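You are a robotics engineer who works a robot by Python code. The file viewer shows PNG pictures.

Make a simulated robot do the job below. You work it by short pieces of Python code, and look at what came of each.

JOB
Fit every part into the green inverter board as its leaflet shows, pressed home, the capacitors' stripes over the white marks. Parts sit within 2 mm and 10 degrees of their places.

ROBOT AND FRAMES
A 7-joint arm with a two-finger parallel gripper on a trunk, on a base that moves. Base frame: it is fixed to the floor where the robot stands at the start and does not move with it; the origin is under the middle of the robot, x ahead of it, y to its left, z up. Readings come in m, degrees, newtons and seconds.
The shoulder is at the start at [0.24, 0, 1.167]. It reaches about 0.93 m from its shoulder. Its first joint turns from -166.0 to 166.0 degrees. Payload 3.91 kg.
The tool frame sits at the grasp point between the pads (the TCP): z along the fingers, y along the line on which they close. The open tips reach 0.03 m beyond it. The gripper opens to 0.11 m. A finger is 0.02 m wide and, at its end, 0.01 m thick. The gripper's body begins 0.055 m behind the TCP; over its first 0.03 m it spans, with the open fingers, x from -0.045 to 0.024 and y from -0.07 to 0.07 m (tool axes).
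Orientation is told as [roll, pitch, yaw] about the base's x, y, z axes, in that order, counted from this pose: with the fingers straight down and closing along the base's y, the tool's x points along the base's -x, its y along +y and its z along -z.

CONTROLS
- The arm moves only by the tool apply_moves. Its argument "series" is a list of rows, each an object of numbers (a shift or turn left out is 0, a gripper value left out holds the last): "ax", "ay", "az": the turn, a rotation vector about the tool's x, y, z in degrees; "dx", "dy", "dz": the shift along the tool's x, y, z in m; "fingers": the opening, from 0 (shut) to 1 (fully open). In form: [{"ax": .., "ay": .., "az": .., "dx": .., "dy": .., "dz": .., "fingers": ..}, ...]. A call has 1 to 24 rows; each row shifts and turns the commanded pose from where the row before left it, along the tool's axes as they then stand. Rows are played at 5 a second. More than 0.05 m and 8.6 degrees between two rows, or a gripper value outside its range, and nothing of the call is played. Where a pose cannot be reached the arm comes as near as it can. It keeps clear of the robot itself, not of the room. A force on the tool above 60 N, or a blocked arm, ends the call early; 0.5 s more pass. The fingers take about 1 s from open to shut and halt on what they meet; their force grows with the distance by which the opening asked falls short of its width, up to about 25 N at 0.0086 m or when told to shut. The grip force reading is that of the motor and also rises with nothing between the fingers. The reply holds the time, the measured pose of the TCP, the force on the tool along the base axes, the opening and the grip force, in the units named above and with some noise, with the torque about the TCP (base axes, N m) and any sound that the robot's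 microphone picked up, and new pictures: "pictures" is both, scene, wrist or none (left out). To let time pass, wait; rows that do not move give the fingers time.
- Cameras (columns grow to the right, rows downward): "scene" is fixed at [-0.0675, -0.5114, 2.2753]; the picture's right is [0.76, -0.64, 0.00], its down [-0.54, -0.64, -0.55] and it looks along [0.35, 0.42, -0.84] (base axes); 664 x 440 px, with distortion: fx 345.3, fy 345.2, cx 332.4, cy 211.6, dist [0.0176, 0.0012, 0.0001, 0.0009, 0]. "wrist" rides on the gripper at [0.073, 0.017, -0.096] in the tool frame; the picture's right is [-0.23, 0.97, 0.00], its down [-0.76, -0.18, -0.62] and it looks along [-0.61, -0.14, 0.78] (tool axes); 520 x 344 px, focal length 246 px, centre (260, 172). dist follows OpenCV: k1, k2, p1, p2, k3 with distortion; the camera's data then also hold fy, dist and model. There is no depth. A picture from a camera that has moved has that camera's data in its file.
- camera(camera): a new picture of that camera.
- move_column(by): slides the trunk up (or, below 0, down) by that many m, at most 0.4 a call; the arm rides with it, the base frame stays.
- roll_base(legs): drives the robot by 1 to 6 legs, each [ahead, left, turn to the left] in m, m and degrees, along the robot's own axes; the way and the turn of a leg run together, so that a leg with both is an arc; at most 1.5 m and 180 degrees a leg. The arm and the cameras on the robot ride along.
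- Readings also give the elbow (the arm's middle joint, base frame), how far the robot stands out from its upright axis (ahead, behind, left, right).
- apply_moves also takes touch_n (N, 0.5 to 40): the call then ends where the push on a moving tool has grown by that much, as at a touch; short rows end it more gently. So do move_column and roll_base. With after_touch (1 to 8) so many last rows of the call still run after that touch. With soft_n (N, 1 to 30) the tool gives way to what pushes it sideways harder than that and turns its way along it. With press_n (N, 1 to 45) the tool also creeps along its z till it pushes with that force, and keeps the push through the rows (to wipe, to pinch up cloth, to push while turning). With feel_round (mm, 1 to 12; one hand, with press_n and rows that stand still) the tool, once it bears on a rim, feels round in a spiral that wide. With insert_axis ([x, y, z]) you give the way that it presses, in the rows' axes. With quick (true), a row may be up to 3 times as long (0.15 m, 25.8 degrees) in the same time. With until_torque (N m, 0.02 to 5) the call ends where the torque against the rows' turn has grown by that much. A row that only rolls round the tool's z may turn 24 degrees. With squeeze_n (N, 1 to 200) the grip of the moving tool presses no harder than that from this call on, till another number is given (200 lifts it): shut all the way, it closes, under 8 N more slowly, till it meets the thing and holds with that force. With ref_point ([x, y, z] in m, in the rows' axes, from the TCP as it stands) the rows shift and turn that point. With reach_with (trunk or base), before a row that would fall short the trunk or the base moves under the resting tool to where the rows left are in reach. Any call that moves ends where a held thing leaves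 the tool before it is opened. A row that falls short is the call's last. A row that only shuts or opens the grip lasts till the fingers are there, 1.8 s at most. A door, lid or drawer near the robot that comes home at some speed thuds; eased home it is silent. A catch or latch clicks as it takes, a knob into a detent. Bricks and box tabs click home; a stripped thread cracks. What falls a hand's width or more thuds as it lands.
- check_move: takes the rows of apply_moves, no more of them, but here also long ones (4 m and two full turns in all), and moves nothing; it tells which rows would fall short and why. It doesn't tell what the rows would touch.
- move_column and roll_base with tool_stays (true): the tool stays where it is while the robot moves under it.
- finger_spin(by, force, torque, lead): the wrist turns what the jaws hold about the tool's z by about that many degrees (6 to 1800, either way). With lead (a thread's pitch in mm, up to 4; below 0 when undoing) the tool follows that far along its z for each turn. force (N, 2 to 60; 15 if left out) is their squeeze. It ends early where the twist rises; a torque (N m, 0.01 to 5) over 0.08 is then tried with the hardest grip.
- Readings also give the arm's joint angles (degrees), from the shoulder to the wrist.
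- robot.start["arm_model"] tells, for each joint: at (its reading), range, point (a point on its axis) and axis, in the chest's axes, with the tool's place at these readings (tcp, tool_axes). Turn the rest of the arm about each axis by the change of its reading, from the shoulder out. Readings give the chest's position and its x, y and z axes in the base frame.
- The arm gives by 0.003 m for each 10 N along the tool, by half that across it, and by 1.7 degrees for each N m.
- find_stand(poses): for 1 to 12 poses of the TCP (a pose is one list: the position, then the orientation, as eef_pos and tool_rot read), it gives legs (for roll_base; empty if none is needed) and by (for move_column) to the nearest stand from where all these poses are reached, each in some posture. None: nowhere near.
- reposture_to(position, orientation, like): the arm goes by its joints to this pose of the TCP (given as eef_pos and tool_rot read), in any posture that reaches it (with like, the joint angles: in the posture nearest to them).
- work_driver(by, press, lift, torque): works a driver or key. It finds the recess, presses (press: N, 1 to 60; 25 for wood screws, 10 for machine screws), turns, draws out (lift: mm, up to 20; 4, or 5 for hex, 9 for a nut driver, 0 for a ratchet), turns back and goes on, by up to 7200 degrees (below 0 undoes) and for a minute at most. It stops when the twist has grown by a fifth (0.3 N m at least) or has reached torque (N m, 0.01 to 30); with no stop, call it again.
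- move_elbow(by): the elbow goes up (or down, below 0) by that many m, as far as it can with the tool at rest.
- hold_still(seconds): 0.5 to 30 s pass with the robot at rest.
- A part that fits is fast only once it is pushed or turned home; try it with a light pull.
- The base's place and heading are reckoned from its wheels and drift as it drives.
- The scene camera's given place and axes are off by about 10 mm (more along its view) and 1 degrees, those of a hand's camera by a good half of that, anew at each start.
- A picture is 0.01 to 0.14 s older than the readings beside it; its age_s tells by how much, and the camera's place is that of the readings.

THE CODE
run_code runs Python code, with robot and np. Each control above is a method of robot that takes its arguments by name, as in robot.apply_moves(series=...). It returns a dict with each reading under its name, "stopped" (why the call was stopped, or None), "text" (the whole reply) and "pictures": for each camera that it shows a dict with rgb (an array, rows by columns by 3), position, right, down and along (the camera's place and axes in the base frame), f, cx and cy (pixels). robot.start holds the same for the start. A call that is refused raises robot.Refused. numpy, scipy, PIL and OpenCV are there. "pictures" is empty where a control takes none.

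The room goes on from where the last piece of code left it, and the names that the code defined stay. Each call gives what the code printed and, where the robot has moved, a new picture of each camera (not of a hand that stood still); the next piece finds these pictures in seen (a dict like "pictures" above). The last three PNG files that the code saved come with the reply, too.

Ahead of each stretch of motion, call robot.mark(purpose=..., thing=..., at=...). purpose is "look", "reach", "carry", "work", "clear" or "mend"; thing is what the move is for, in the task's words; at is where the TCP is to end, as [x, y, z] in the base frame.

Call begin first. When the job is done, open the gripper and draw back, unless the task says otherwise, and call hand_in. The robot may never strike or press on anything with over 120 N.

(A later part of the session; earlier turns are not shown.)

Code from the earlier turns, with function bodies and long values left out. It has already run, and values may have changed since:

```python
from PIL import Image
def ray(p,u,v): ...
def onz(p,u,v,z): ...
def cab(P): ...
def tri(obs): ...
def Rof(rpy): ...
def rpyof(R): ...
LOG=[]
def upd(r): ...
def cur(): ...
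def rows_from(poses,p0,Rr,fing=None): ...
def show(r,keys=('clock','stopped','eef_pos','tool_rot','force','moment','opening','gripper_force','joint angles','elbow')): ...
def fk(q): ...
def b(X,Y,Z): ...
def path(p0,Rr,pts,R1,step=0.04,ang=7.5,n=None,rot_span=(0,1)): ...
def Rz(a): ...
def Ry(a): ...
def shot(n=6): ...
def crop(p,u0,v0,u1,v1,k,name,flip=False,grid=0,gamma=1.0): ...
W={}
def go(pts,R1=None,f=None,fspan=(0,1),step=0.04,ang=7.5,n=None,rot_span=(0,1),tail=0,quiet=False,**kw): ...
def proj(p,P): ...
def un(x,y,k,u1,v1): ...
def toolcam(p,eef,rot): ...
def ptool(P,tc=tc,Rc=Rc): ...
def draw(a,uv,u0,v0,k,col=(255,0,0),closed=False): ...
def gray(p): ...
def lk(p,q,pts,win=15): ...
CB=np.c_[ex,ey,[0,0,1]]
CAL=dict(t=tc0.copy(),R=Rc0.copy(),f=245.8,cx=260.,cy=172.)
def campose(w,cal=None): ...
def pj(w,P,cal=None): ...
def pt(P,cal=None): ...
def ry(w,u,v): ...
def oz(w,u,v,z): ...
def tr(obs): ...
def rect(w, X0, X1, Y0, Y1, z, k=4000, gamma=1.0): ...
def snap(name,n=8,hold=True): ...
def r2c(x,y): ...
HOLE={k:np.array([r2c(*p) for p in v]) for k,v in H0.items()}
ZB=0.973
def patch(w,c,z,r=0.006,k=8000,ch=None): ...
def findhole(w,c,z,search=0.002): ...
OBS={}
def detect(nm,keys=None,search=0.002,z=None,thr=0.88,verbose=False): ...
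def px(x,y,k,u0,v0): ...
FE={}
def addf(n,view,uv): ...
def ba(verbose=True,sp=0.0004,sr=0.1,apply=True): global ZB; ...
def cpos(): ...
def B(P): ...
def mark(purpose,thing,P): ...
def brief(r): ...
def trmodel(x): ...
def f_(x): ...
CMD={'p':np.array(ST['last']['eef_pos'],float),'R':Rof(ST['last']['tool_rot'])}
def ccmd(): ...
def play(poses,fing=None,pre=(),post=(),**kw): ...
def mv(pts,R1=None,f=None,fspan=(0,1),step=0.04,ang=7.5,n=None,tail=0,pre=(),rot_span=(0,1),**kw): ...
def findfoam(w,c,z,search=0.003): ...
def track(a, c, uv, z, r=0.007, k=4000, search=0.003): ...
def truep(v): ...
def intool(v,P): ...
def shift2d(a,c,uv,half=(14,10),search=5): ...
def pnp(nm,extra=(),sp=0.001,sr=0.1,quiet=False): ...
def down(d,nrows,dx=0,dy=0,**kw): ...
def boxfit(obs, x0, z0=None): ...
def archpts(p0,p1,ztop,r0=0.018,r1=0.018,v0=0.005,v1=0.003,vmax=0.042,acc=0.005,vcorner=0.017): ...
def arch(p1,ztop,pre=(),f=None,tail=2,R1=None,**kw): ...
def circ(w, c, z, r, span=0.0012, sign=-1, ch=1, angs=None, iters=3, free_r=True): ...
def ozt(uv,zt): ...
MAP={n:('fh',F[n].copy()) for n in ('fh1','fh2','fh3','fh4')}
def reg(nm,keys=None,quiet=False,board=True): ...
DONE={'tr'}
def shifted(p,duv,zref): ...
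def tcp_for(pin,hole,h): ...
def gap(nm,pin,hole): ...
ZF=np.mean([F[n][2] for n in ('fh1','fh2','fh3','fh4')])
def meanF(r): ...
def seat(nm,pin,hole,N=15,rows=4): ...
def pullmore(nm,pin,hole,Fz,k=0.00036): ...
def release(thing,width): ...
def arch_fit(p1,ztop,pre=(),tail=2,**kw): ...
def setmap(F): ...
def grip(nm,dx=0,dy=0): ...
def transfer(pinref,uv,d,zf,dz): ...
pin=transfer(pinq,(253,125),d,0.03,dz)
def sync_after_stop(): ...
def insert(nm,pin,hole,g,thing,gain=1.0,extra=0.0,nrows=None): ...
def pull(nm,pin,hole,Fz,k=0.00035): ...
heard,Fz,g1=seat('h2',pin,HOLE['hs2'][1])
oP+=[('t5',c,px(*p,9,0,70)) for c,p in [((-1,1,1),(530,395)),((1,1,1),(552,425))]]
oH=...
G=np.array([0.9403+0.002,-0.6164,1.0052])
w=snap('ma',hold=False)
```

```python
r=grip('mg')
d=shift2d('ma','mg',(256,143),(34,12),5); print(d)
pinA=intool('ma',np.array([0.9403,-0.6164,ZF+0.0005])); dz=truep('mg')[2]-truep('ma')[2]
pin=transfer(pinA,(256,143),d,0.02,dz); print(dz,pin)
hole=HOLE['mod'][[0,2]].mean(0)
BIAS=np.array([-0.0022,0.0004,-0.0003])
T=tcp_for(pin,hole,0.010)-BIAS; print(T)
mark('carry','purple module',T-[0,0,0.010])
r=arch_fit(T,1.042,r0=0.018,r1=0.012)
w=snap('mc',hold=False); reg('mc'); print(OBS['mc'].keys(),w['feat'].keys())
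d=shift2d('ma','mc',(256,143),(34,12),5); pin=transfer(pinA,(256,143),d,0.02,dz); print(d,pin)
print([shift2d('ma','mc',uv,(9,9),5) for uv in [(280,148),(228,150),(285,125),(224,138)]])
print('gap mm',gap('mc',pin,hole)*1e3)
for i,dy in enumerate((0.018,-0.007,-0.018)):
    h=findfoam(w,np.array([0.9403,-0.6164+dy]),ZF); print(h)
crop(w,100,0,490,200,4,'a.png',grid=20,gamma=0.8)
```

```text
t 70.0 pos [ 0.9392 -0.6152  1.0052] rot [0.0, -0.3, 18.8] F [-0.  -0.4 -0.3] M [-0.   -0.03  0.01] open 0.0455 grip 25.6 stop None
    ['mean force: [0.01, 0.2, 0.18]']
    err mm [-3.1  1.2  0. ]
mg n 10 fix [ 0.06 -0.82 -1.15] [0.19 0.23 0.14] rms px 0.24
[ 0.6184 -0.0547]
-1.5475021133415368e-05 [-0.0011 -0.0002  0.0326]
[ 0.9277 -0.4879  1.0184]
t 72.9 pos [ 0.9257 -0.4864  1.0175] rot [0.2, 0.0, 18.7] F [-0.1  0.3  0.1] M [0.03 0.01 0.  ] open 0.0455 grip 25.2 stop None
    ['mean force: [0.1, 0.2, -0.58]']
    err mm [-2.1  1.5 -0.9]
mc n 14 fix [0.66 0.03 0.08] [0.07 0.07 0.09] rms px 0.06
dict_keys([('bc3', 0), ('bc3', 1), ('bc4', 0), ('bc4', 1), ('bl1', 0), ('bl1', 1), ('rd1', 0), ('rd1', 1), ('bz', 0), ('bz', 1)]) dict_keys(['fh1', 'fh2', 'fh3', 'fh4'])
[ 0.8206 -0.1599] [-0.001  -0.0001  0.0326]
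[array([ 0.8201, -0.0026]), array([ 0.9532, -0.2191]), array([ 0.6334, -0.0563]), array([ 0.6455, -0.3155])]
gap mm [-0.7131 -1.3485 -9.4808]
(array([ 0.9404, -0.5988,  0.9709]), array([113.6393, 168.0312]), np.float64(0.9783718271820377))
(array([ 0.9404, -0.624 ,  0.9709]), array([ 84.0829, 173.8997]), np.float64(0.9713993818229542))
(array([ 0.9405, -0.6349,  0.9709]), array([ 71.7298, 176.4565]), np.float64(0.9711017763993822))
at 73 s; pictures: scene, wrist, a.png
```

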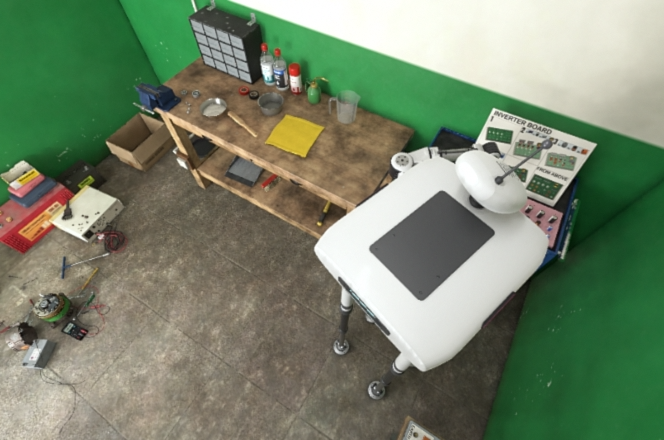

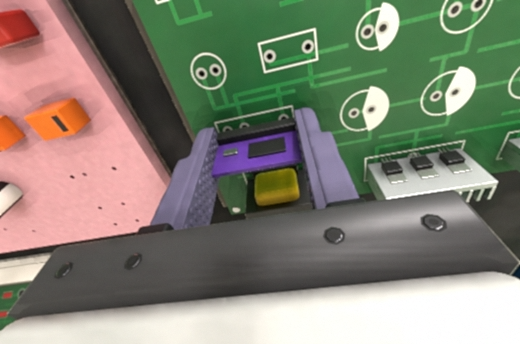

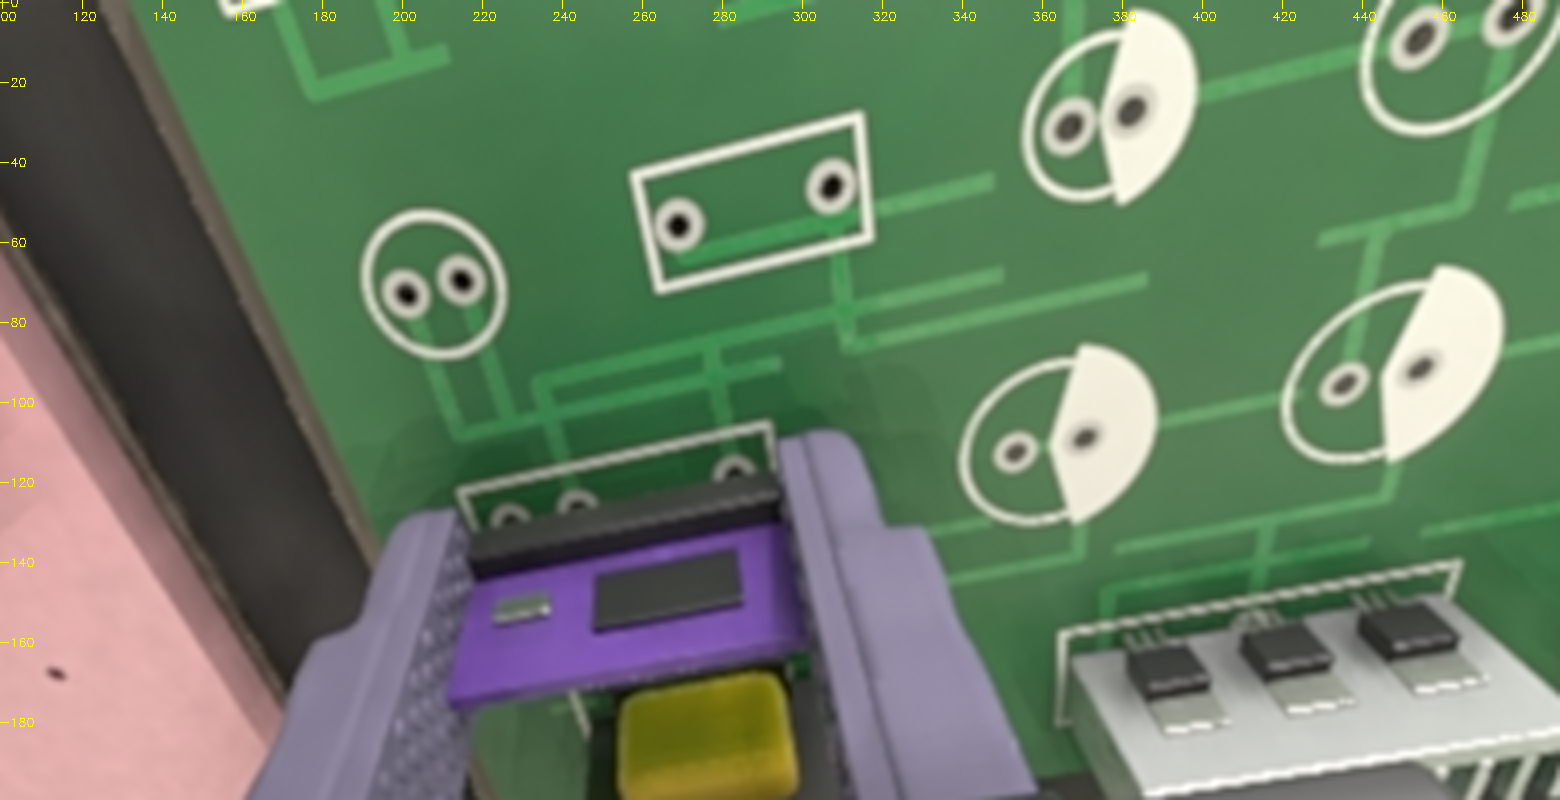

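```python
for i,dy in enumerate((0.018,-0.007,-0.018)):
    h=findfoam(w,np.array([0.9403,-0.6164+dy]),ZF); MAP['fm%d'%i]=('fh',h[0])
def down(d,nrows,dx=0,dy=0,**kw):
    p0=CMD['p'].copy(); wz=np.ones(nrows); wz[0]=0.4; wz[1]=0.8; z=d*np.cumsum(wz)/wz.sum()
    ps=[(p0+B([dx,dy,-z[i]]),CMD['R']) for i in range(nrows)]
    return play(ps,**kw)
def fit_home(nm,pin,hole,g,thing,N=15):
    g=insert(nm,pin,hole,g,thing,nrows=6)
    if g[2]<-0.0025: print('NOT IN'); return False
    heard,Fz,g1=seat(nm,pin,hole,N)
    if not heard: print('NO SNAP'); return False
    f,g2=pull(nm,pin,hole,Fz)
    ok=f<-1.8 and abs(g2[2]-g1[2])<0.0003
    print('HOLDS' if ok else 'CHECK'); return ok
pin=pin+[-0.0001,-0.00035,0]
ok=fit_home('m',pin,hole,gap('mc',pin,hole),'purple module')
```

```text
t 74.6 pos [ 0.9249 -0.4881  1.0151] rot [0.2, 0.0, 18.7] F [ 0.1 -0.6  0.3] M [-0.01 -0.03  0.01] open 0.0455 grip 25.0 stop stopped in row 6: the force on the tool changed by as much as was asked; the commanded pose now lies on the row's line, as far along as the tool got
    ["stopped in row 6: the force on the tool changed by as much as was asked; the commanded pose now lies on the row's line, as far along as the tool got"]
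    err mm [-2.1  0.8  6.2]
gap mm [-0.094   0.7506 -6.4322]
NOT IN
at 75 s; pictures: scene, wrist
```

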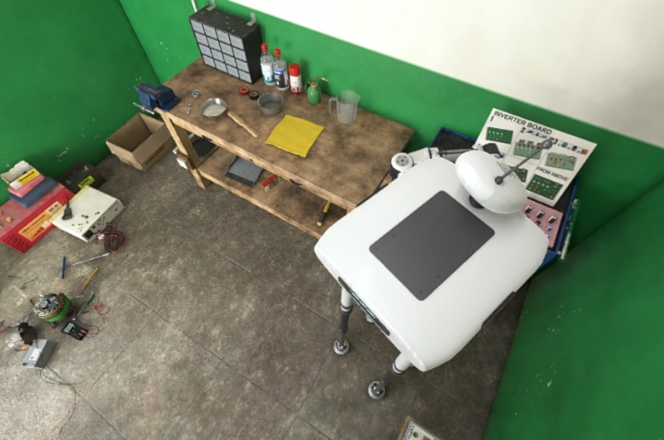

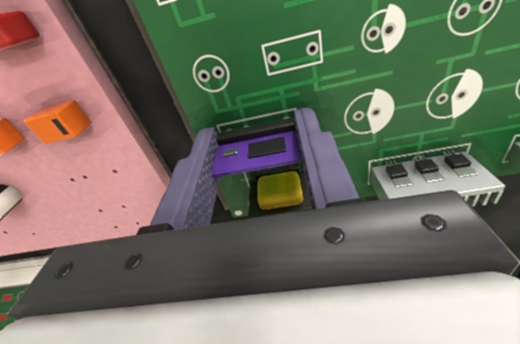

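```python
print([shift2d('mc','me',uv,(9,9),5) for uv in [(280,148),(228,150),(285,125),(224,138)]])
def slide(nm,pin,hole,g,thing,gain=1.3,N=4):
    mark('work',thing,ccmd()+g)
    dv=np.array([g[0],g[1],0])*gain; k=3
    d=CMD['R'].T@B(dv)/k
    rows=[dict(dx=float(d[0]),dy=float(d[1])) for i in range(k)]+[{'dx':0.0}]*3
    r=upd(robot.apply_moves(series=rows,press_n=N)); brief(r)
    CMD['p']=CMD['p']+B(dv); sync_after_stop()
    snap(nm+'e',hold=False,n=5); reg(nm+'e',quiet=True); g=gap(nm+'e',pin,hole); print('gap mm',g*1e3); return g
g=slide('m',pin,hole,gap('me',pin,hole),'purple module')
print([shift2d('mc','me',uv,(9,9),5) for uv in [(280,148),(228,150),(285,125),(224,138)]])
```

```text
[array([-0.1137, -0.0254]), array([ 0.1897, -0.0097]), array([-0.7804,  0.2075]), array([ 0.624 , -0.0345])]
t 75.9 pos [ 0.925  -0.4865  1.0135] rot [0.2, 0.0, 18.7] F [0.5 0.8 3.7] M [-0.03 -0.04  0.  ] open 0.0455 grip 24.6 stop None
    ['mean force: [1.12, 0.19, 3.23]']
gap mm [-0.0271 -0.0324 -4.6719]
[array([-0.1183, -0.0281]), array([ 0.1934, -0.0094]), array([-0.7825,  0.2281]), array([-0.2707,  0.1232])]
at 76 s; pictures: scene, wrist
```

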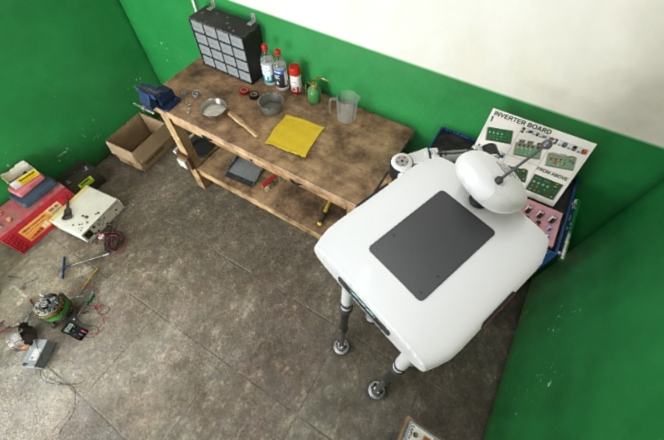

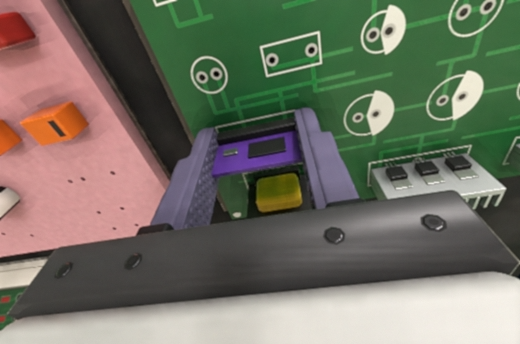

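```python
heard,Fz,g1=seat('m',pin,hole,15,rows=5)
if heard: f,g2=pull('m',pin,hole,Fz)
print([shift2d('mc','mp',uv,(9,9),5) for uv in [(280,148),(228,150)]])
crop(W['mp'],170,70,350,190,6,'a.png',grid=20,gamma=0.8)
```

```text
t 77.2 pos [ 0.9252 -0.4869  1.0072] rot [0.1, -0.2, 18.7] F [ 0.6  0.6 12.7] M [-0.25  0.04 -0.04] open 0.0455 grip 25.3 stop None
    ['mean force: [0.46, 0.55, 7.68]', 'heard: snap']
pressed gap mm [-0.0654 -0.0847  0.1219] snap True
  pull 5.8 mm -> -1.89
  pull 0.8 mm -> -4.25
t 78.8 pos [ 0.9253 -0.4869  1.0073] rot [-0.1, -0.2, 18.8] F [ 1.5 -2.1 -4. ] M [-0.04 -0.09  0.06] open 0.0455 grip 25.2 stop None
    ['mean force: [2.57, -1.78, -4.25]']
pulled gap mm [-0.0523 -0.1223  0.0777] Fz -4.25
[array([-0.1105, -0.0206]), array([0.2504, 0.0182])]
at 79 s; pictures: scene, wrist, a.png
```

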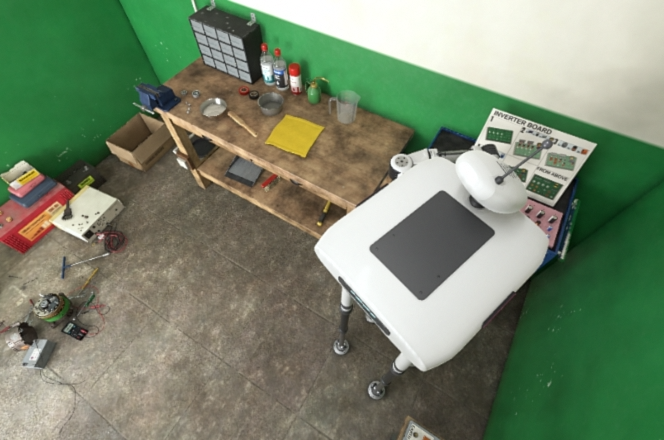

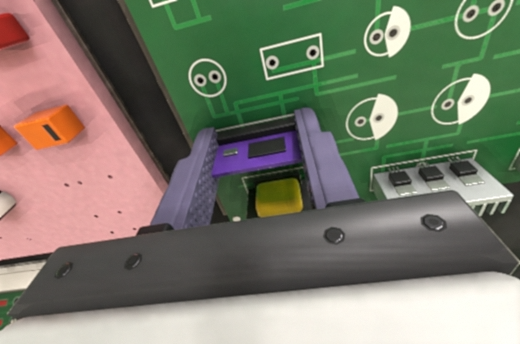

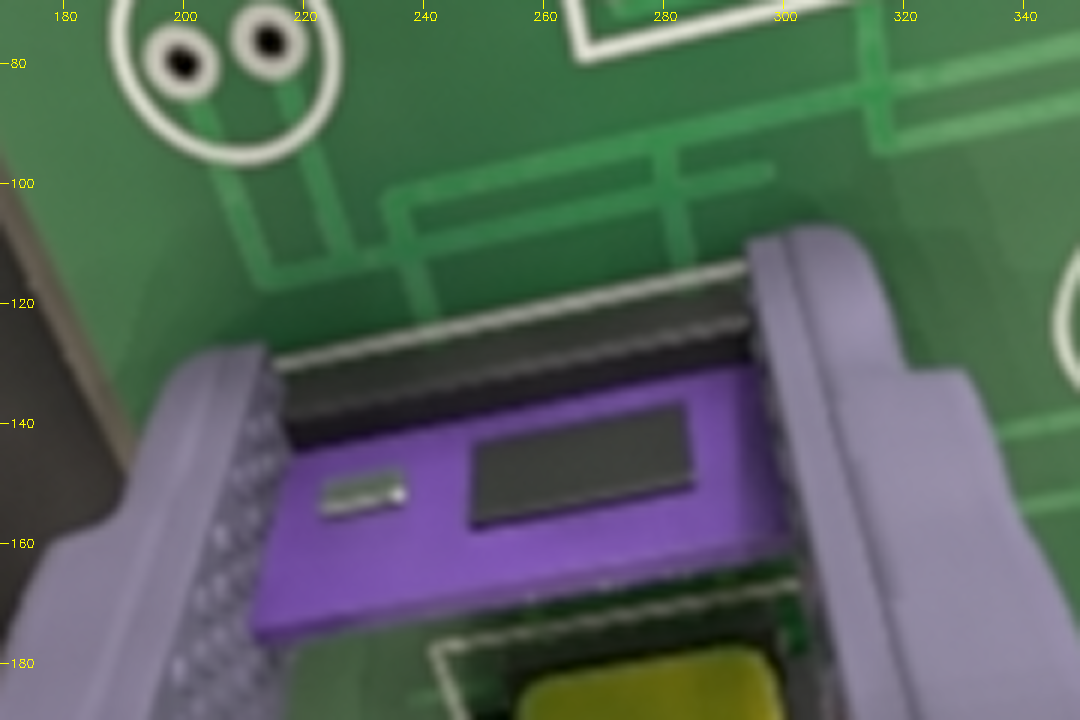

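```python
DONE.add('mod')
def goto_part(nm,prev,wprev,thing,P,zt,wopen,ztop,bias=(-0.0022,0.0003,-0.0004),**kw):
    r=play([],pre=release(prev,wprev))
    G=np.r_[P[:2]+np.array([0,0.00045]),zt]-np.array(bias); mark('reach',thing,G)
    r=arch_fit(G,ztop,f=wopen/0.11,**kw)
    w=snap(nm+'a',hold=False,n=6); reg(nm+'a'); print('  feats',list(w.get('feat',{}).keys()),'true-cmd',((truep(nm+'a')-ccmd())*1e3).round(1))
    return w
w=goto_part('c0','purple module',0.056,'big capacitor',MAP['cap0'][1],1.014,0.032,1.062)
c=circ(w,MAP['cap0'][1],1.0053,0.008); print(c, intool('c0a',c[0])*1e3)
crop(w,170,70,350,200,6,'a.png',grid=20,gamma=0.8)
```

```text
t 80.7 pos [ 0.9245 -0.4866  1.0136] rot [-0.1, -0.2, 18.8] F [ 0.6  0.5 -0.3] M [-0.02  0.01  0.02] open 0.0564 grip 0.0 stop None
    ['mean force: [-0.12, -0.07, 0.09]']
    err mm [-2.3  1.3  4.5]
t 85.1 pos [ 0.942  -0.6929  1.0145] rot [0.0, -0.2, 18.8] F [ 0.2 -0.5  0.2] M [-0.01  0.    0.01] open 0.032 grip 0.0 stop None
    ['mean force: [0.16, -0.29, -0.2]']
    err mm [-1.1  1.5  0.1]
c0a n 11 fix [-0.13 -0.05 -0.67] [-0.07  0.03  0.07] rms px 0.20
  feats ['fh1', 'fh2', 'fh3', 'fh4', 'cap0', 'cap1', 'cap2', 'fh6', 'fm0', 'fm1', 'fm2'] true-cmd [-1.3  1.5 -0.6]
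(array([ 0.9409, -0.6946,  1.0053]), np.float64(0.008112861817330124), np.float64(0.0708567141688328), np.int64(49)) [ 0.9811 -1.6466  8.5277]
at 85 s; pictures: scene, wrist, a.png
```

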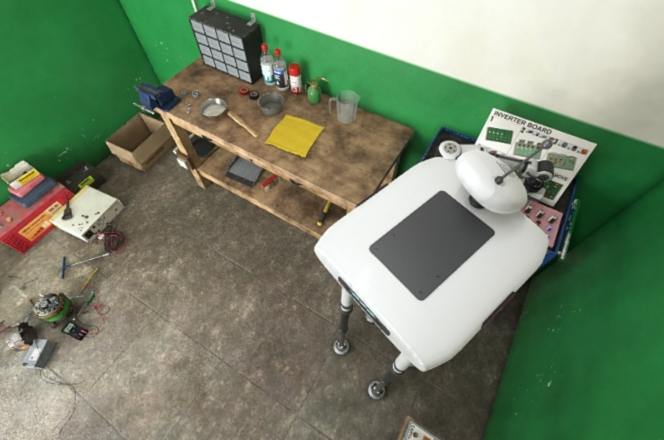

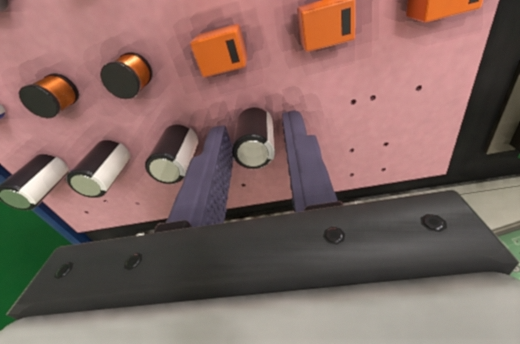

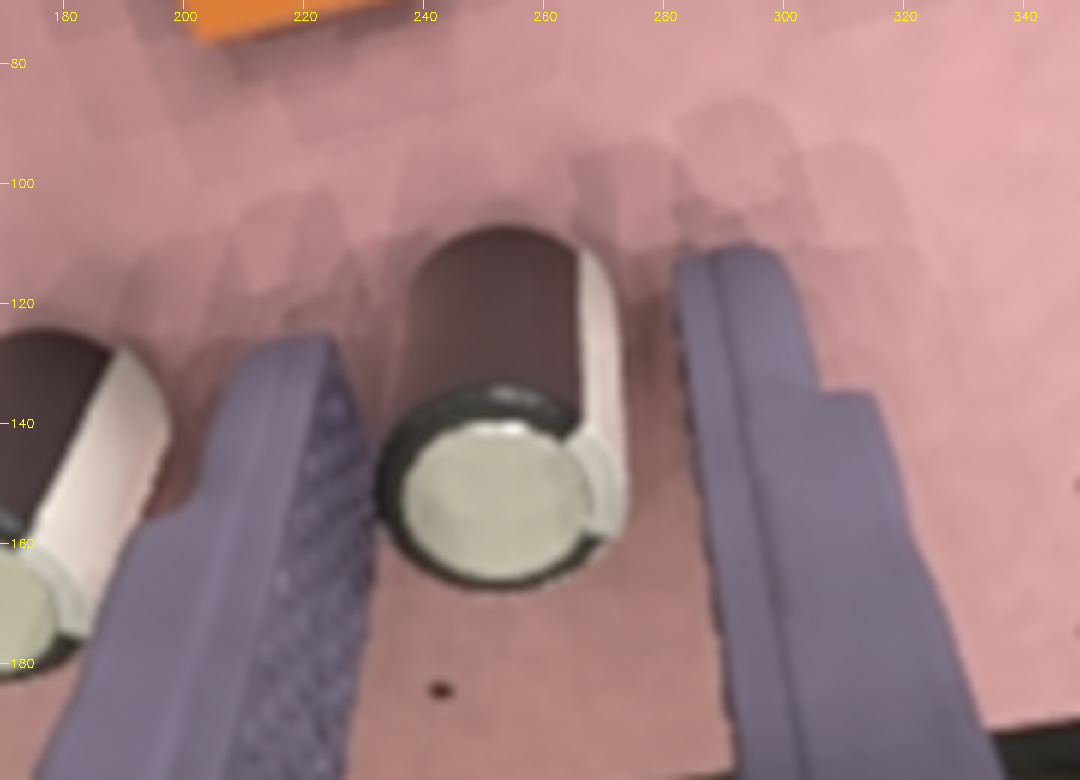

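```python
for L in LOG[-16:]:
    print(L['clock'],(CB.T@np.array(L['eef_pos'])).round(4),L['force'][2],L['opening'],L['chest position'],L['joint angles'],L['trunk travel left (down, up)'])
```

```text
57.9 [ 0.9798 -0.3885  1.032 ] -0.5 0.0592 [0.569, -0.3296, 1.1703] [-89.7, 93.4, 82.5, 107.9, -95.6, -96.2, -37.4] [-0.685, -0.003]
59.6 [ 0.9805 -0.3891  1.0219] 1.8 0.0592 [0.5689, -0.3296, 1.1704] [-89.6, 92.5, 83.4, 108.1, -94.5, -95.7, -37.5] [-0.685, -0.003]
60.6 [ 0.9803 -0.3884  1.022 ] 12.3 0.0592 [0.5686, -0.3303, 1.1705] [-89.6, 92.3, 83.5, 108.0, -94.3, -95.7, -37.5] [-0.685, -0.003]
61.5 [ 0.9804 -0.3884  1.022 ] 1.9 0.0592 [0.569, -0.3302, 1.1702] [-89.6, 92.3, 83.4, 108.1, -94.3, -95.8, -37.4] [-0.685, -0.003]
62.2 [ 0.9804 -0.3884  1.022 ] -5.3 0.0592 [0.5682, -0.3302, 1.1691] [-89.7, 92.3, 83.3, 108.2, -94.3, -95.8, -37.5] [-0.685, -0.003]
64.3 [ 0.9794 -0.3893  1.0263] 0.2 0.071 [0.5679, -0.3303, 1.1693] [-89.6, 92.5, 82.7, 108.0, -94.7, -96.2, -37.5] [-0.685, -0.002]
68.9 [ 0.9392 -0.6152  1.0052] 0.8 0.0568 [0.568, -0.3303, 1.1693] [-66.5, 94.1, 86.2, 119.5, -95.1, -91.2, -71.7] [-0.685, -0.002]
70.0 [ 0.9392 -0.6152  1.0052] -0.3 0.0455 [0.568, -0.3303, 1.1693] [-66.5, 94.1, 86.2, 119.5, -95.1, -91.2, -71.7] [-0.685, -0.002]
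72.9 [ 0.9257 -0.4864  1.0175] 0.1 0.0455 [0.568, -0.3303, 1.1693] [-86.0, 93.4, 83.4, 122.9, -96.3, -93.9, -55.8] [-0.685, -0.002]
74.6 [ 0.9249 -0.4881  1.0151] 0.3 0.0455 [0.5679, -0.3303, 1.1693] [-85.8, 93.1, 83.6, 123.2, -95.8, -93.8, -56.1] [-0.685, -0.003]
75.9 [ 0.925  -0.4865  1.0135] 3.7 0.0455 [0.5679, -0.3303, 1.1693] [-86.0, 92.9, 83.8, 123.2, -95.6, -93.7, -56.0] [-0.685, -0.003]
77.2 [ 0.9252 -0.4869  1.0072] 12.7 0.0455 [0.5678, -0.3307, 1.1703] [-86.0, 92.3, 84.4, 123.2, -94.9, -93.3, -55.9] [-0.685, -0.003]
78.1 [ 0.9254 -0.4869  1.0072] -1.6 0.0455 [0.5688, -0.3293, 1.1702] [-86.1, 92.3, 84.3, 123.2, -95.1, -93.5, -55.8] [-0.685, -0.003]
78.8 [ 0.9253 -0.4869  1.0073] -4.0 0.0455 [0.5691, -0.3291, 1.1702] [-86.2, 92.3, 84.2, 123.3, -95.1, -93.5, -55.9] [-0.685, -0.003]
80.7 [ 0.9245 -0.4866  1.0136] -0.3 0.0564 [0.5685, -0.3291, 1.1703] [-86.2, 92.5, 83.5, 123.2, -95.6, -94.0, -55.8] [-0.685, -0.002]
85.1 [ 0.942  -0.6929  1.0145] 0.2 0.032 [0.5687, -0.3291, 1.1703] [-54.4, 96.4, 86.6, 114.3, -97.1, -90.4, -78.6] [-0.685, -0.002]
at 85 s; pictures: none, as the robot has not moved
```

```python
Y0=-0.00045
def round_in_hand(nm,pin_top,r,sign=-1,span=0.0015,ch=1):
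    # pin_top: guess of the top disc's centre in the tool frame
    w=W[nm]; o,Rcam=campose(w); Pw=o+Rcam@(CAL['R'].T@(pin_top-CAL['t']))
    c=circ(w,Pw,Pw[2],r,span=span,sign=sign,ch=ch,iters=4)
    return intool(nm,c[0]),c[1],c[2],c[3]
def grip_round(nm,key,r,sign=-1,ch=1):
    P=MAP.pop(key)[1]; w=W[nm+'a']; c=circ(w,P,P[2],r,sign=sign,ch=ch); t=intool(nm+'a',c[0]); dy=t[1]-Y0
    print('  top in tool',(t*1e3).round(2),'r',round(c[1]*1e3,2))
    rr=grip(nm+'g',dy=dy if abs(dy)>0.0006 else 0,dx=0)
    c=circ(W[nm+'g'],P,P[2],r,sign=sign,ch=ch); t=intool(nm+'g',c[0]); print('  gripped: top',(t*1e3).round(2),'r',round(c[1]*1e3,2),'moved',((c[0]-P)*1e3).round(2))
    return t,P
def carry(nm,thing,pin,hole,ztop,bias=(-0.0017,0.0008,-0.0005),h=0.0105,**kw):
    T=tcp_for(pin,hole,h)-np.array(bias); mark('carry',thing,T-[0,0,h])
    r=arch_fit(T,ztop,**kw); w=snap(nm+'c',hold=False,n=6); reg(nm+'c'); print('  true-cmd',((truep(nm+'c')-ccmd())*1e3).round(1))
    return w
top,P=grip_round('c0','cap0',0.008)
HC=P[2]-ZF-0.0005
pin=top+[0,0,HC]; hole=HOLE['bc1'].mean(0)
w=carry('c0','big capacitor',pin,hole,1.074,r0=0.025,r1=0.022)
t2_=round_in_hand('c0c',top,0.008); print(t2_[0]*1e3,t2_[1:]); pin=t2_[0]+[0,0,HC]
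print(OBS['c0c'].keys()); print('gap mm',gap('c0c',pin,hole)*1e3)
crop(w,0,0,390,220,4,'a.png',grid=20,gamma=0.8)
```

```text
top in tool [ 0.96 -1.65  8.57] r 8.12
t 86.0 pos [ 0.9428 -0.6947  1.0149] rot [0.0, -0.2, 18.8] F [ 1.2  0.5 -0.5] M [ 0.02 -0.01 -0.02] open 0.0207 grip 25.1 stop None
    err mm [-0.3  0.9  0.5]
c0g n 11 fix [ 0.02  0.07 -1.14] [-0.08  0.01  0.1 ] rms px 0.18
  gripped: top [ 2.06 -0.25  8.5 ] r 8.11 moved [-0.12 -0.38  0.  ]
t 90.9 pos [ 0.9343 -0.2853  1.029 ] rot [0.2, 0.2, 18.8] F [-0.2 -0.2  0.3] M [ 0.   -0.02 -0.02] open 0.0207 grip 25.3 stop None
    ['mean force: [-0.15, -0.26, -0.58]']
    err mm [-0.9  0.2  0.2]
c0c n 10 fix [ 0.15 -0.51 -0.27] [-0.04 -0.13  0.  ] rms px 0.06
  true-cmd [-0.7 -0.3 -0.1]
[ 2.0517 -0.2172  8.4959] (np.float64(0.008083865578652866), np.float64(0.04745136558787291), np.int64(49))
dict_keys([('bc2', 0), ('bc2', 1), ('bc3', 0), ('bc3', 1), ('bc4', 0), ('bc4', 1), ('in1', 0), ('in1', 1), ('bl1', 0), ('bl1', 1)])
gap mm [ -0.9513   1.0131 -10.9291]
at 91 s; pictures: scene, wrist, a.png
```

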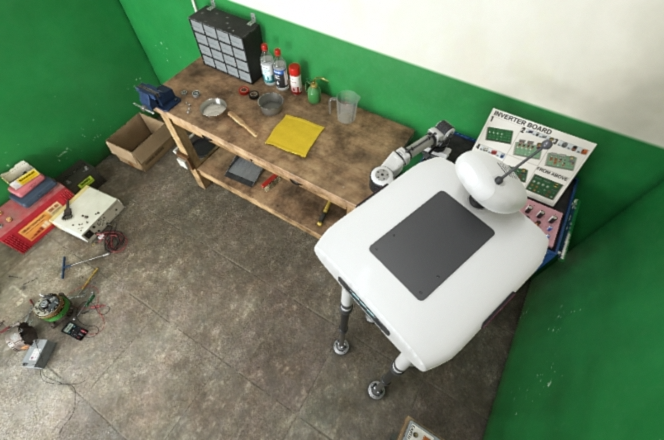

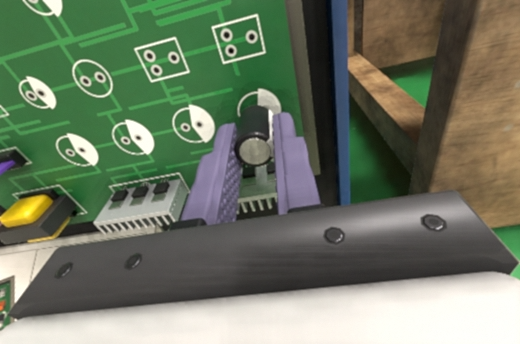

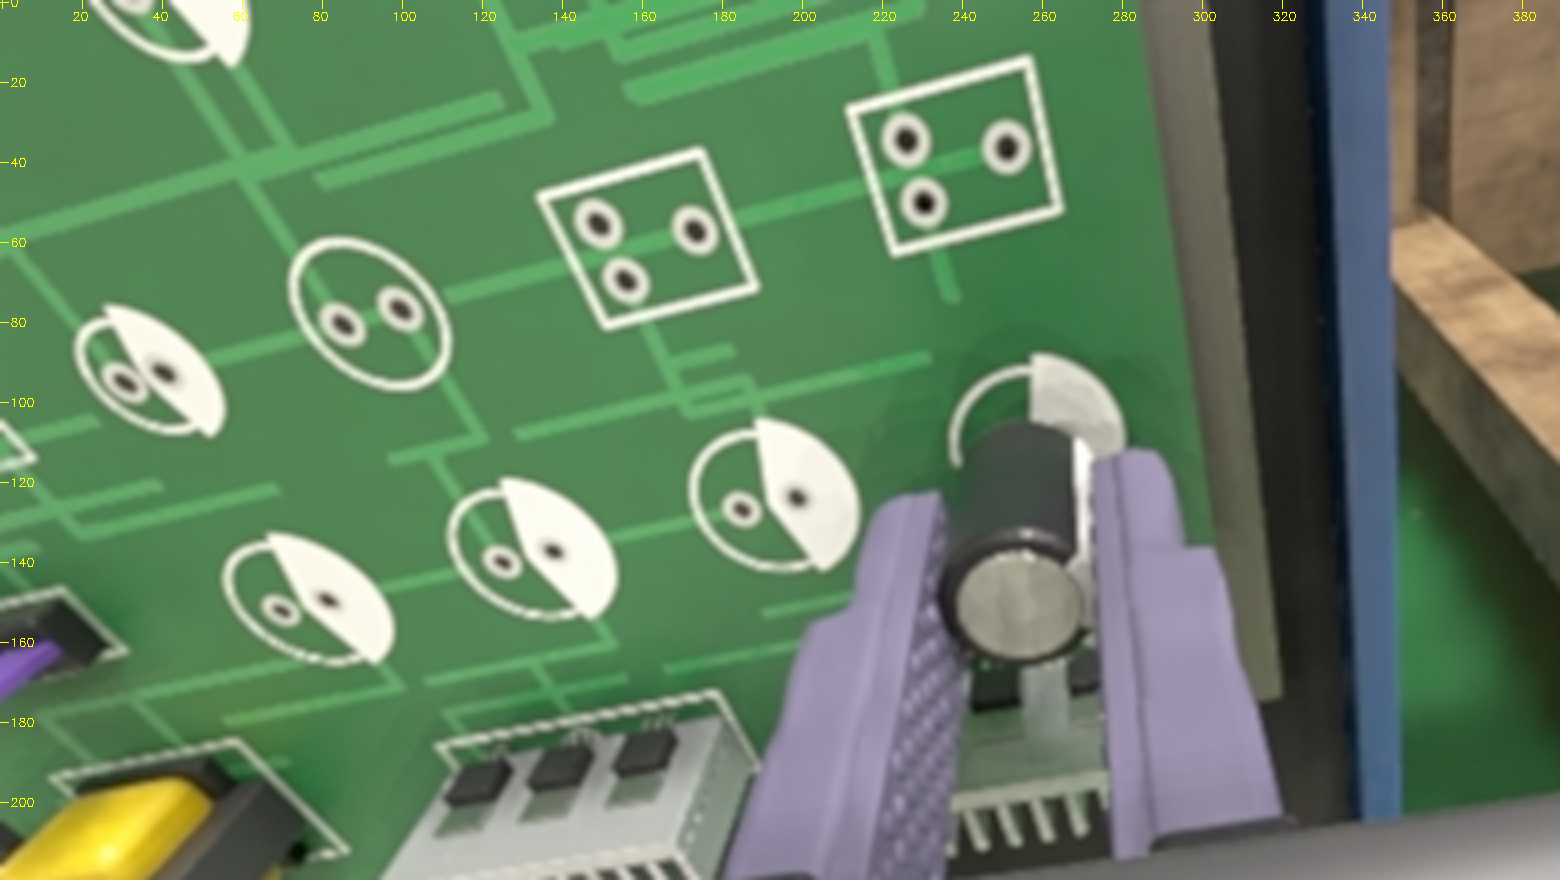

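```python
w=W['c0c']
for k,uv in [('rl1',[(251,35.8),(230.6,50.2),(225.9,34.3)]),('rl2',[(173,57),(155.8,69.6),(149,55.4)])]:
    for i,q in enumerate(uv): HOLE[k][i]=oz(w,*q,ZB)[:2]
detect('c0c',keys=[k for k in HOLE if k not in DONE],search=0.001)
for v in ('mc',):
    for n,uv in W[v]['feat'].items(): addf(n,v,uv)
for v in list(OBS):
    if v not in ('o3','t1b','t2','t3','t4','t5','t6','h1a','h1b','h1c','h2a','h2c','mc','c0c'): OBS.pop(v)
for n in FE:
    for v in ('t7','t8'): FE[n].pop(v,None)
F=ba(sp=0.0008,verbose=False); setmap(F); print(ZB,CAL['t'],[F[n][2] for n in ('fh1','fh4')])
print({k:HOLE[k].round(4).tolist() for k in ('rl1','rl2','in1','bl1','rd1','bz')})
def pull_release(Fz,prev,wprev,k=0.00037):
    z0=cpos()[2]; d=(Fz+3.8)*k
    r=upd(robot.apply_moves(series=[{'dz':-d*0.6},{'dz':-d*0.4},{'dx':0.0},{'dx':0.0}])); f=meanF(r)[2]; log=[(round(d*1e3,1),f)]
    if f>-1.5 and cpos()[2]-z0<0.0006:
        k2=np.clip(d/max(Fz-f,1),0.0003,0.0005); d2=(f+3.8)*k2
        r=upd(robot.apply_moves(series=[{'dz':-d2},{'dx':0.0},{'dx':0.0}])); f=meanF(r)[2]; log.append((round(d2*1e3,1),f))
    rise=cpos()[2]-z0; ok=f<-1.2 and rise<0.0006
    c=ccmd(); CMD['p']=B([c[0],c[1],cpos()[2]+0.0005-f*0.0003])
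    if ok: r=play([],pre=release(prev,wprev))
    print('  pull',log,'rise mm',round(rise*1e3,2),'HOLDS' if ok else 'CHECK')
    return ok
def fit_home(nm,pin,hole,thing,wrel,N=15,upd_pin=None):
    g=gap(nm+'c',pin,hole); g[1]+=0.0002 if g[1]<0 else 0
    g=insert(nm,pin,hole,g,thing,nrows=6)
    for t in range(2):
        if g[2]<-0.0055:
            if upd_pin is not None: pin=upd_pin(nm+'e'); g=gap(nm+'e',pin,hole); print('  regap',g*1e3)
            if np.hypot(g[0],g[1])<0.00025: break
            g=slide(nm,pin,hole,g,thing)
    if g[2]<-0.0055: print('NOT IN'); return False
    r=upd(robot.apply_moves(series=[{'dx':0.0}]*(4 if g[2]>-0.002 else 5),press_n=N)); brief(r)
    heard='snap' in r['text'] ; Fz=r['force'][2]
    snap(nm+'p',hold=False,n=2)
    ok=pull_release(Fz,thing,wrel) if heard else False
    reg(nm+'p',quiet=True); print('pressed gap mm',gap(nm+'p',pin,hole)*1e3,'snap',heard)
    return ok
def goto_part(nm,thing,P,zt,wopen,ztop,bias=(-0.0012,0.0005,-0.0004),**kw):
    G=np.r_[P[:2]+np.array([0,0.00045]),zt]-np.array(bias); mark('reach',thing,G)
    r=arch_fit(G,ztop,f=wopen/0.11,**kw)
    w=snap(nm+'a',hold=False,n=6); reg(nm+'a'); print('  feats',list(w.get('feat',{}).keys()),'true-cmd',((truep(nm+'a')-ccmd())*1e3).round(1))
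    return w
hole=HOLE['bc1'].mean(0); print('gap',gap('c0c',pin,hole)*1e3)
ok=fit_home('c0',pin,hole,'big capacitor',0.031)
if ok:
    DONE.add('bc1')
    w=goto_part('c1','big capacitor',MAP['cap1'][1],1.014,0.031,1.064)
```

```text
0.9756560944449887 [ 0.0706  0.0192 -0.096 ] [np.float64(0.9712352490828908), np.float64(0.9712934743650468)]
{'rl1': [[0.8887, -0.2781], [0.8927, -0.291], [0.8847, -0.2911]], 'rl2': [[0.8889, -0.324], [0.8929, -0.3369], [0.885, -0.337]], 'in1': [[0.8891, -0.3719], [0.8892, -0.3819]], 'bl1': [[0.8894, -0.4142], [0.8894, -0.4215]], 'rd1': [[0.8895, -0.4509], [0.8896, -0.4709]], 'bz': [[0.8898, -0.5009], [0.8898, -0.5089]]}
gap [ -0.8693   0.9482 -11.1527]
t 92.6 pos [ 0.9332 -0.285   1.0253] rot [0.2, 0.1, 18.8] F [-0.5 -0.2  0.4] M [-0.03 -0.01  0.01] open 0.0207 grip 24.5 stop stopped in row 6: the force on the tool changed by as much as was asked; the commanded pose now lies on the row's line, as far along as the tool got
    ["stopped in row 6: the force on the tool changed by as much as was asked; the commanded pose now lies on the row's line, as far along as the tool got"]
    err mm [-1.1 -0.5  7.6]
gap mm [-0.0316 -0.0938 -6.6164]
NOT IN
at 93 s; pictures: scene, wrist
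```

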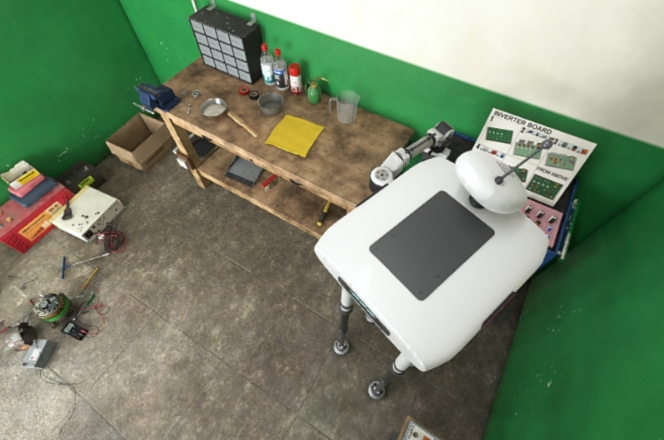

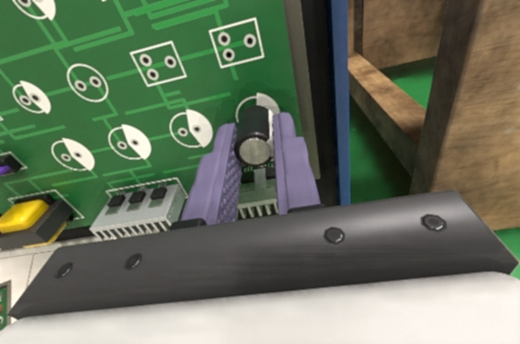

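```python
def ring(c,r,n=72):
    a=np.linspace(0,2*np.pi,n); return np.c_[c[0]+r*np.cos(a),c[1]+r*np.sin(a),np.full(n,c[2])]
out=[]
for v in ('c0a','c0g','c0c','c0e'):
    t=round_in_hand(v,top,0.008); print(v,t[0]*1e3,t[1:])
    w=W[v]; o,Rcam=campose(w); Pw=o+Rcam@(CAL['R'].T@(t[0]+[0,0,HC]-CAL['t']))
    for sgn in (1,):
        c=circ(w,Pw,Pw[2],0.0102,span=0.0012,sign=1,ch=0 if v in('c0a','c0g') else 1,angs=np.arange(150,250,3),free_r=False)
        print('   base',None if c is None else (intool(v,c[0])*1e3,c[1:]))
    a=crop(w,222,85,292,175,10,None,grid=10,gamma=0.7)
    draw(a,pt(ring(t[0],0.008)),222,85,10); draw(a,pt(ring(t[0]+[0,0,HC],0.0102)),222,85,10)
    out.append(a)
Image.fromarray(np.hstack(out[:2])).save('a.png');Image.fromarray(np.hstack(out[2:])).save('b.png')
```

```text
c0a [ 1.0119 -1.6524  8.5008] (np.float64(0.008113103305437767), np.float64(0.07239346555308092), np.int64(49))
   base (array([ 1.1176, -1.8739, 42.3428]), (0.0102, np.float64(0.03960166456587477), np.int64(27)))
c0g [ 2.0724 -0.2603  8.4958] (np.float64(0.008111781723804945), np.float64(0.0729195444735143), np.int64(49))
   base (array([ 2.2111, -0.4901, 42.3377]), (0.0102, np.float64(0.031367012741383496), np.int64(27)))
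c0c [ 2.0656 -0.2299  8.4959] (np.float64(0.008081371063713289), np.float64(0.046606204783960006), np.int64(49))
   base None
c0e [ 2.071  -0.2266  8.496 ] (np.float64(0.008083545941489485), np.float64(0.04844453975473215), np.int64(49))
   base None
at 93 s; pictures: a.png, b.png
```

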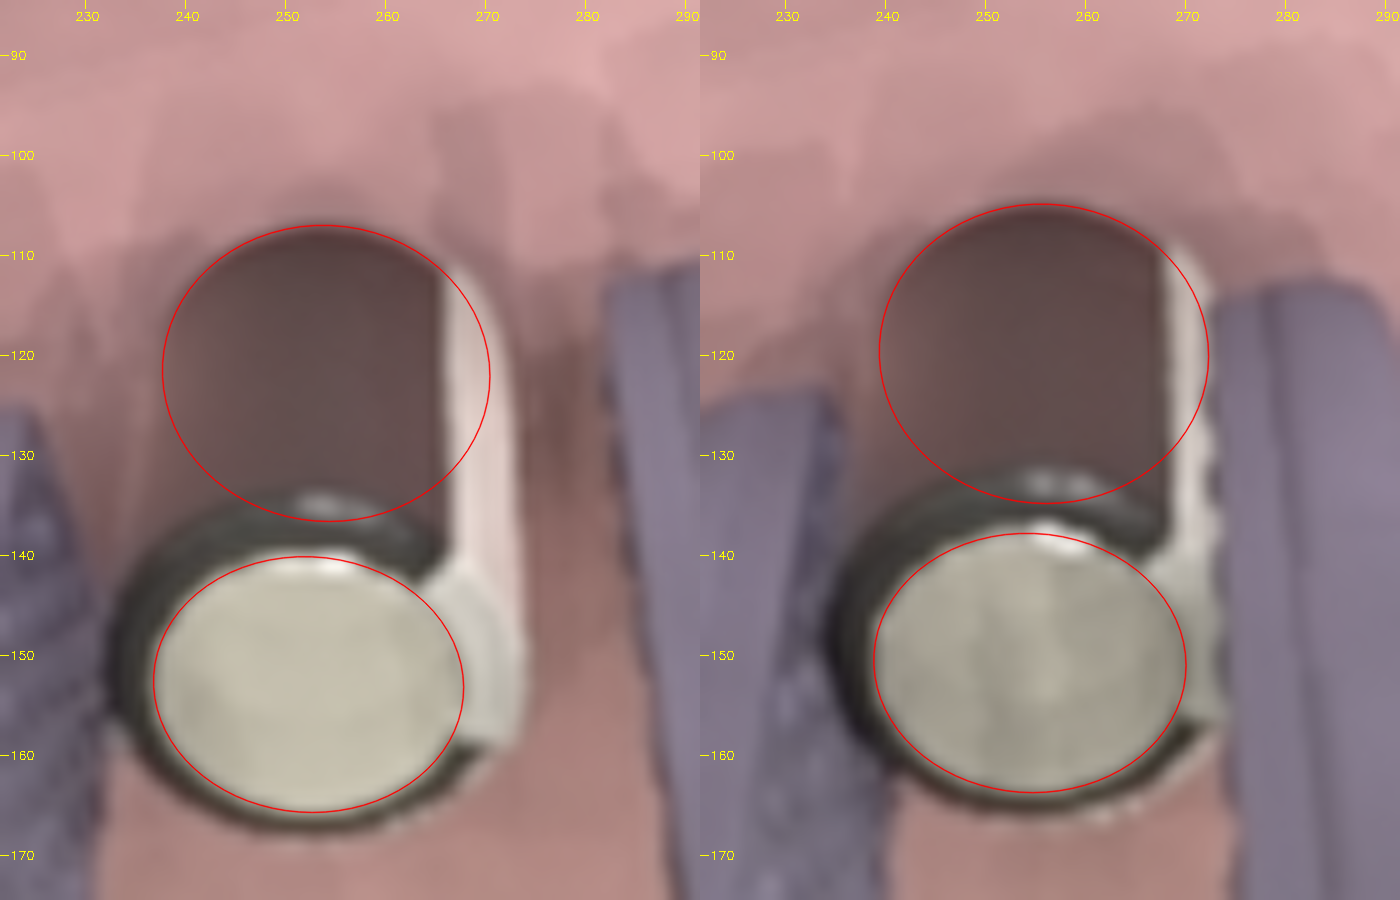

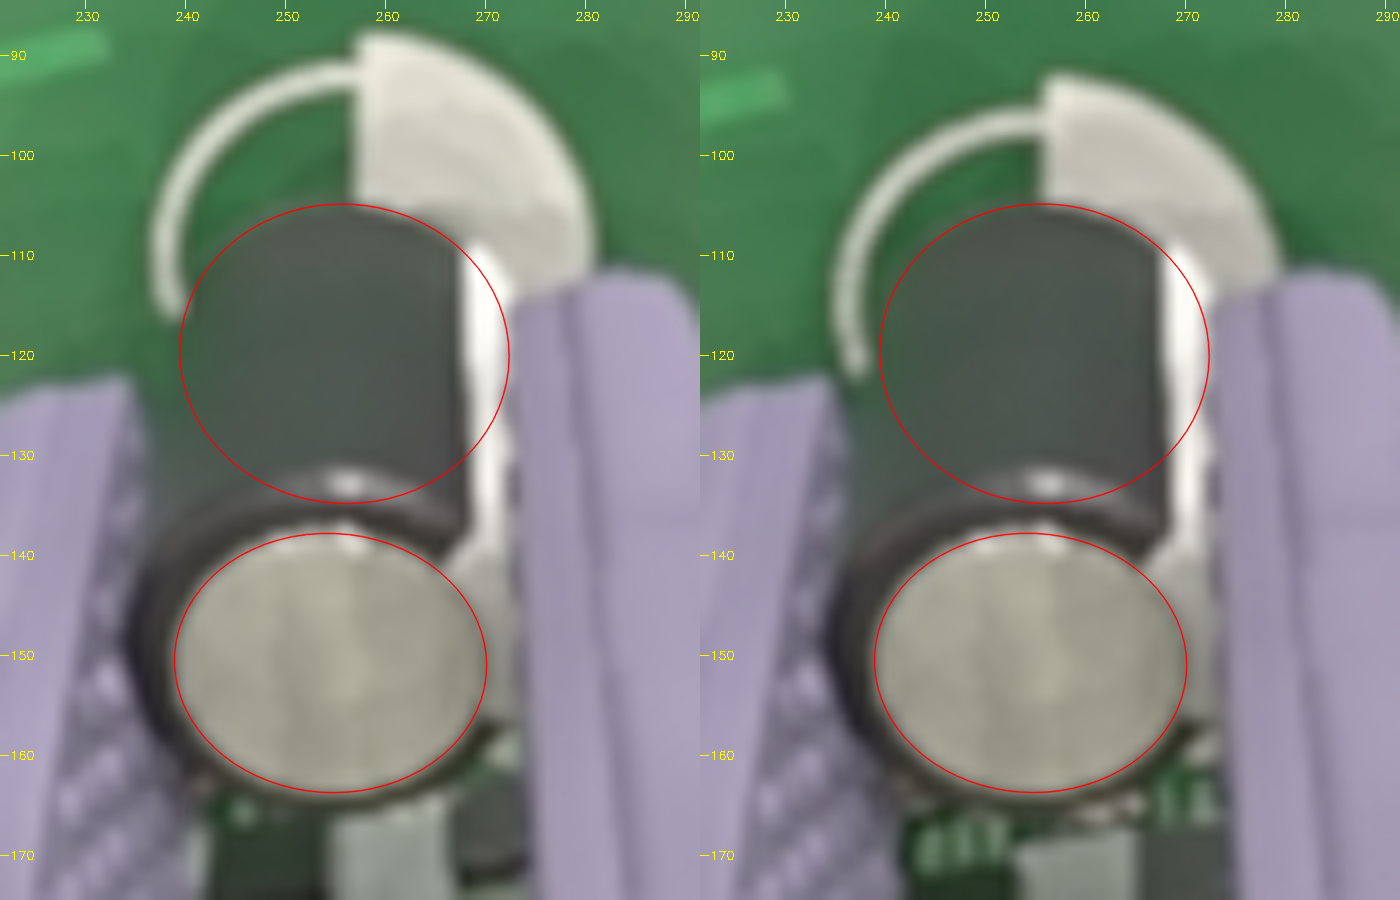

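```python
r=upd(robot.apply_moves(series=[{'dx':0.0}]*3,press_n=15,feel_round=2)); brief(r)
snap('c0p',hold=False,n=4); reg('c0p'); print('gap mm',gap('c0p',pin,hole)*1e3)
t=round_in_hand('c0p',top,0.008); print(t[0]*1e3,t[1:])
a=crop(W['c0p'],222,85,292,175,10,None,grid=10,gamma=0.7)
draw(a,pt(ring(t[0],0.008)),222,85,10); draw(a,pt(ring(t[0]+[0,0,HC],0.0102)),222,85,10); Image.fromarray(a).save('a.png')
```

```text
t 95.9 pos [ 0.9342 -0.2832  1.019 ] rot [0.1, 0.3, 18.8] F [-1.8 -1.6  3. ] M [-0.06  0.06 -0.01] open 0.0207 grip 24.6 stop stopped in row 3: it sank and bears again, or is held from two sides; the commanded pose is now the measured one
    ['mean force: [0.67, 0.12, 7.03]', 'the tool went since the first touch: [0.0001, 0.0002, -0.0044]', 'heard: snap', 'stopped in row 3: it sank and bears again, or is held from two sides; the commanded pose is now the measured one']
c0p n 16 fix [-0.42 -0.78 -0.89] [-0.03 -0.05 -0.01] rms px 0.04
gap mm [-0.0278 -0.7356 -0.1259]
[ 2.0741 -0.2349  8.4959] (np.float64(0.008072908119010442), np.float64(0.03922688642752324), np.int64(49))
at 96 s; pictures: scene, wrist, a.png
```

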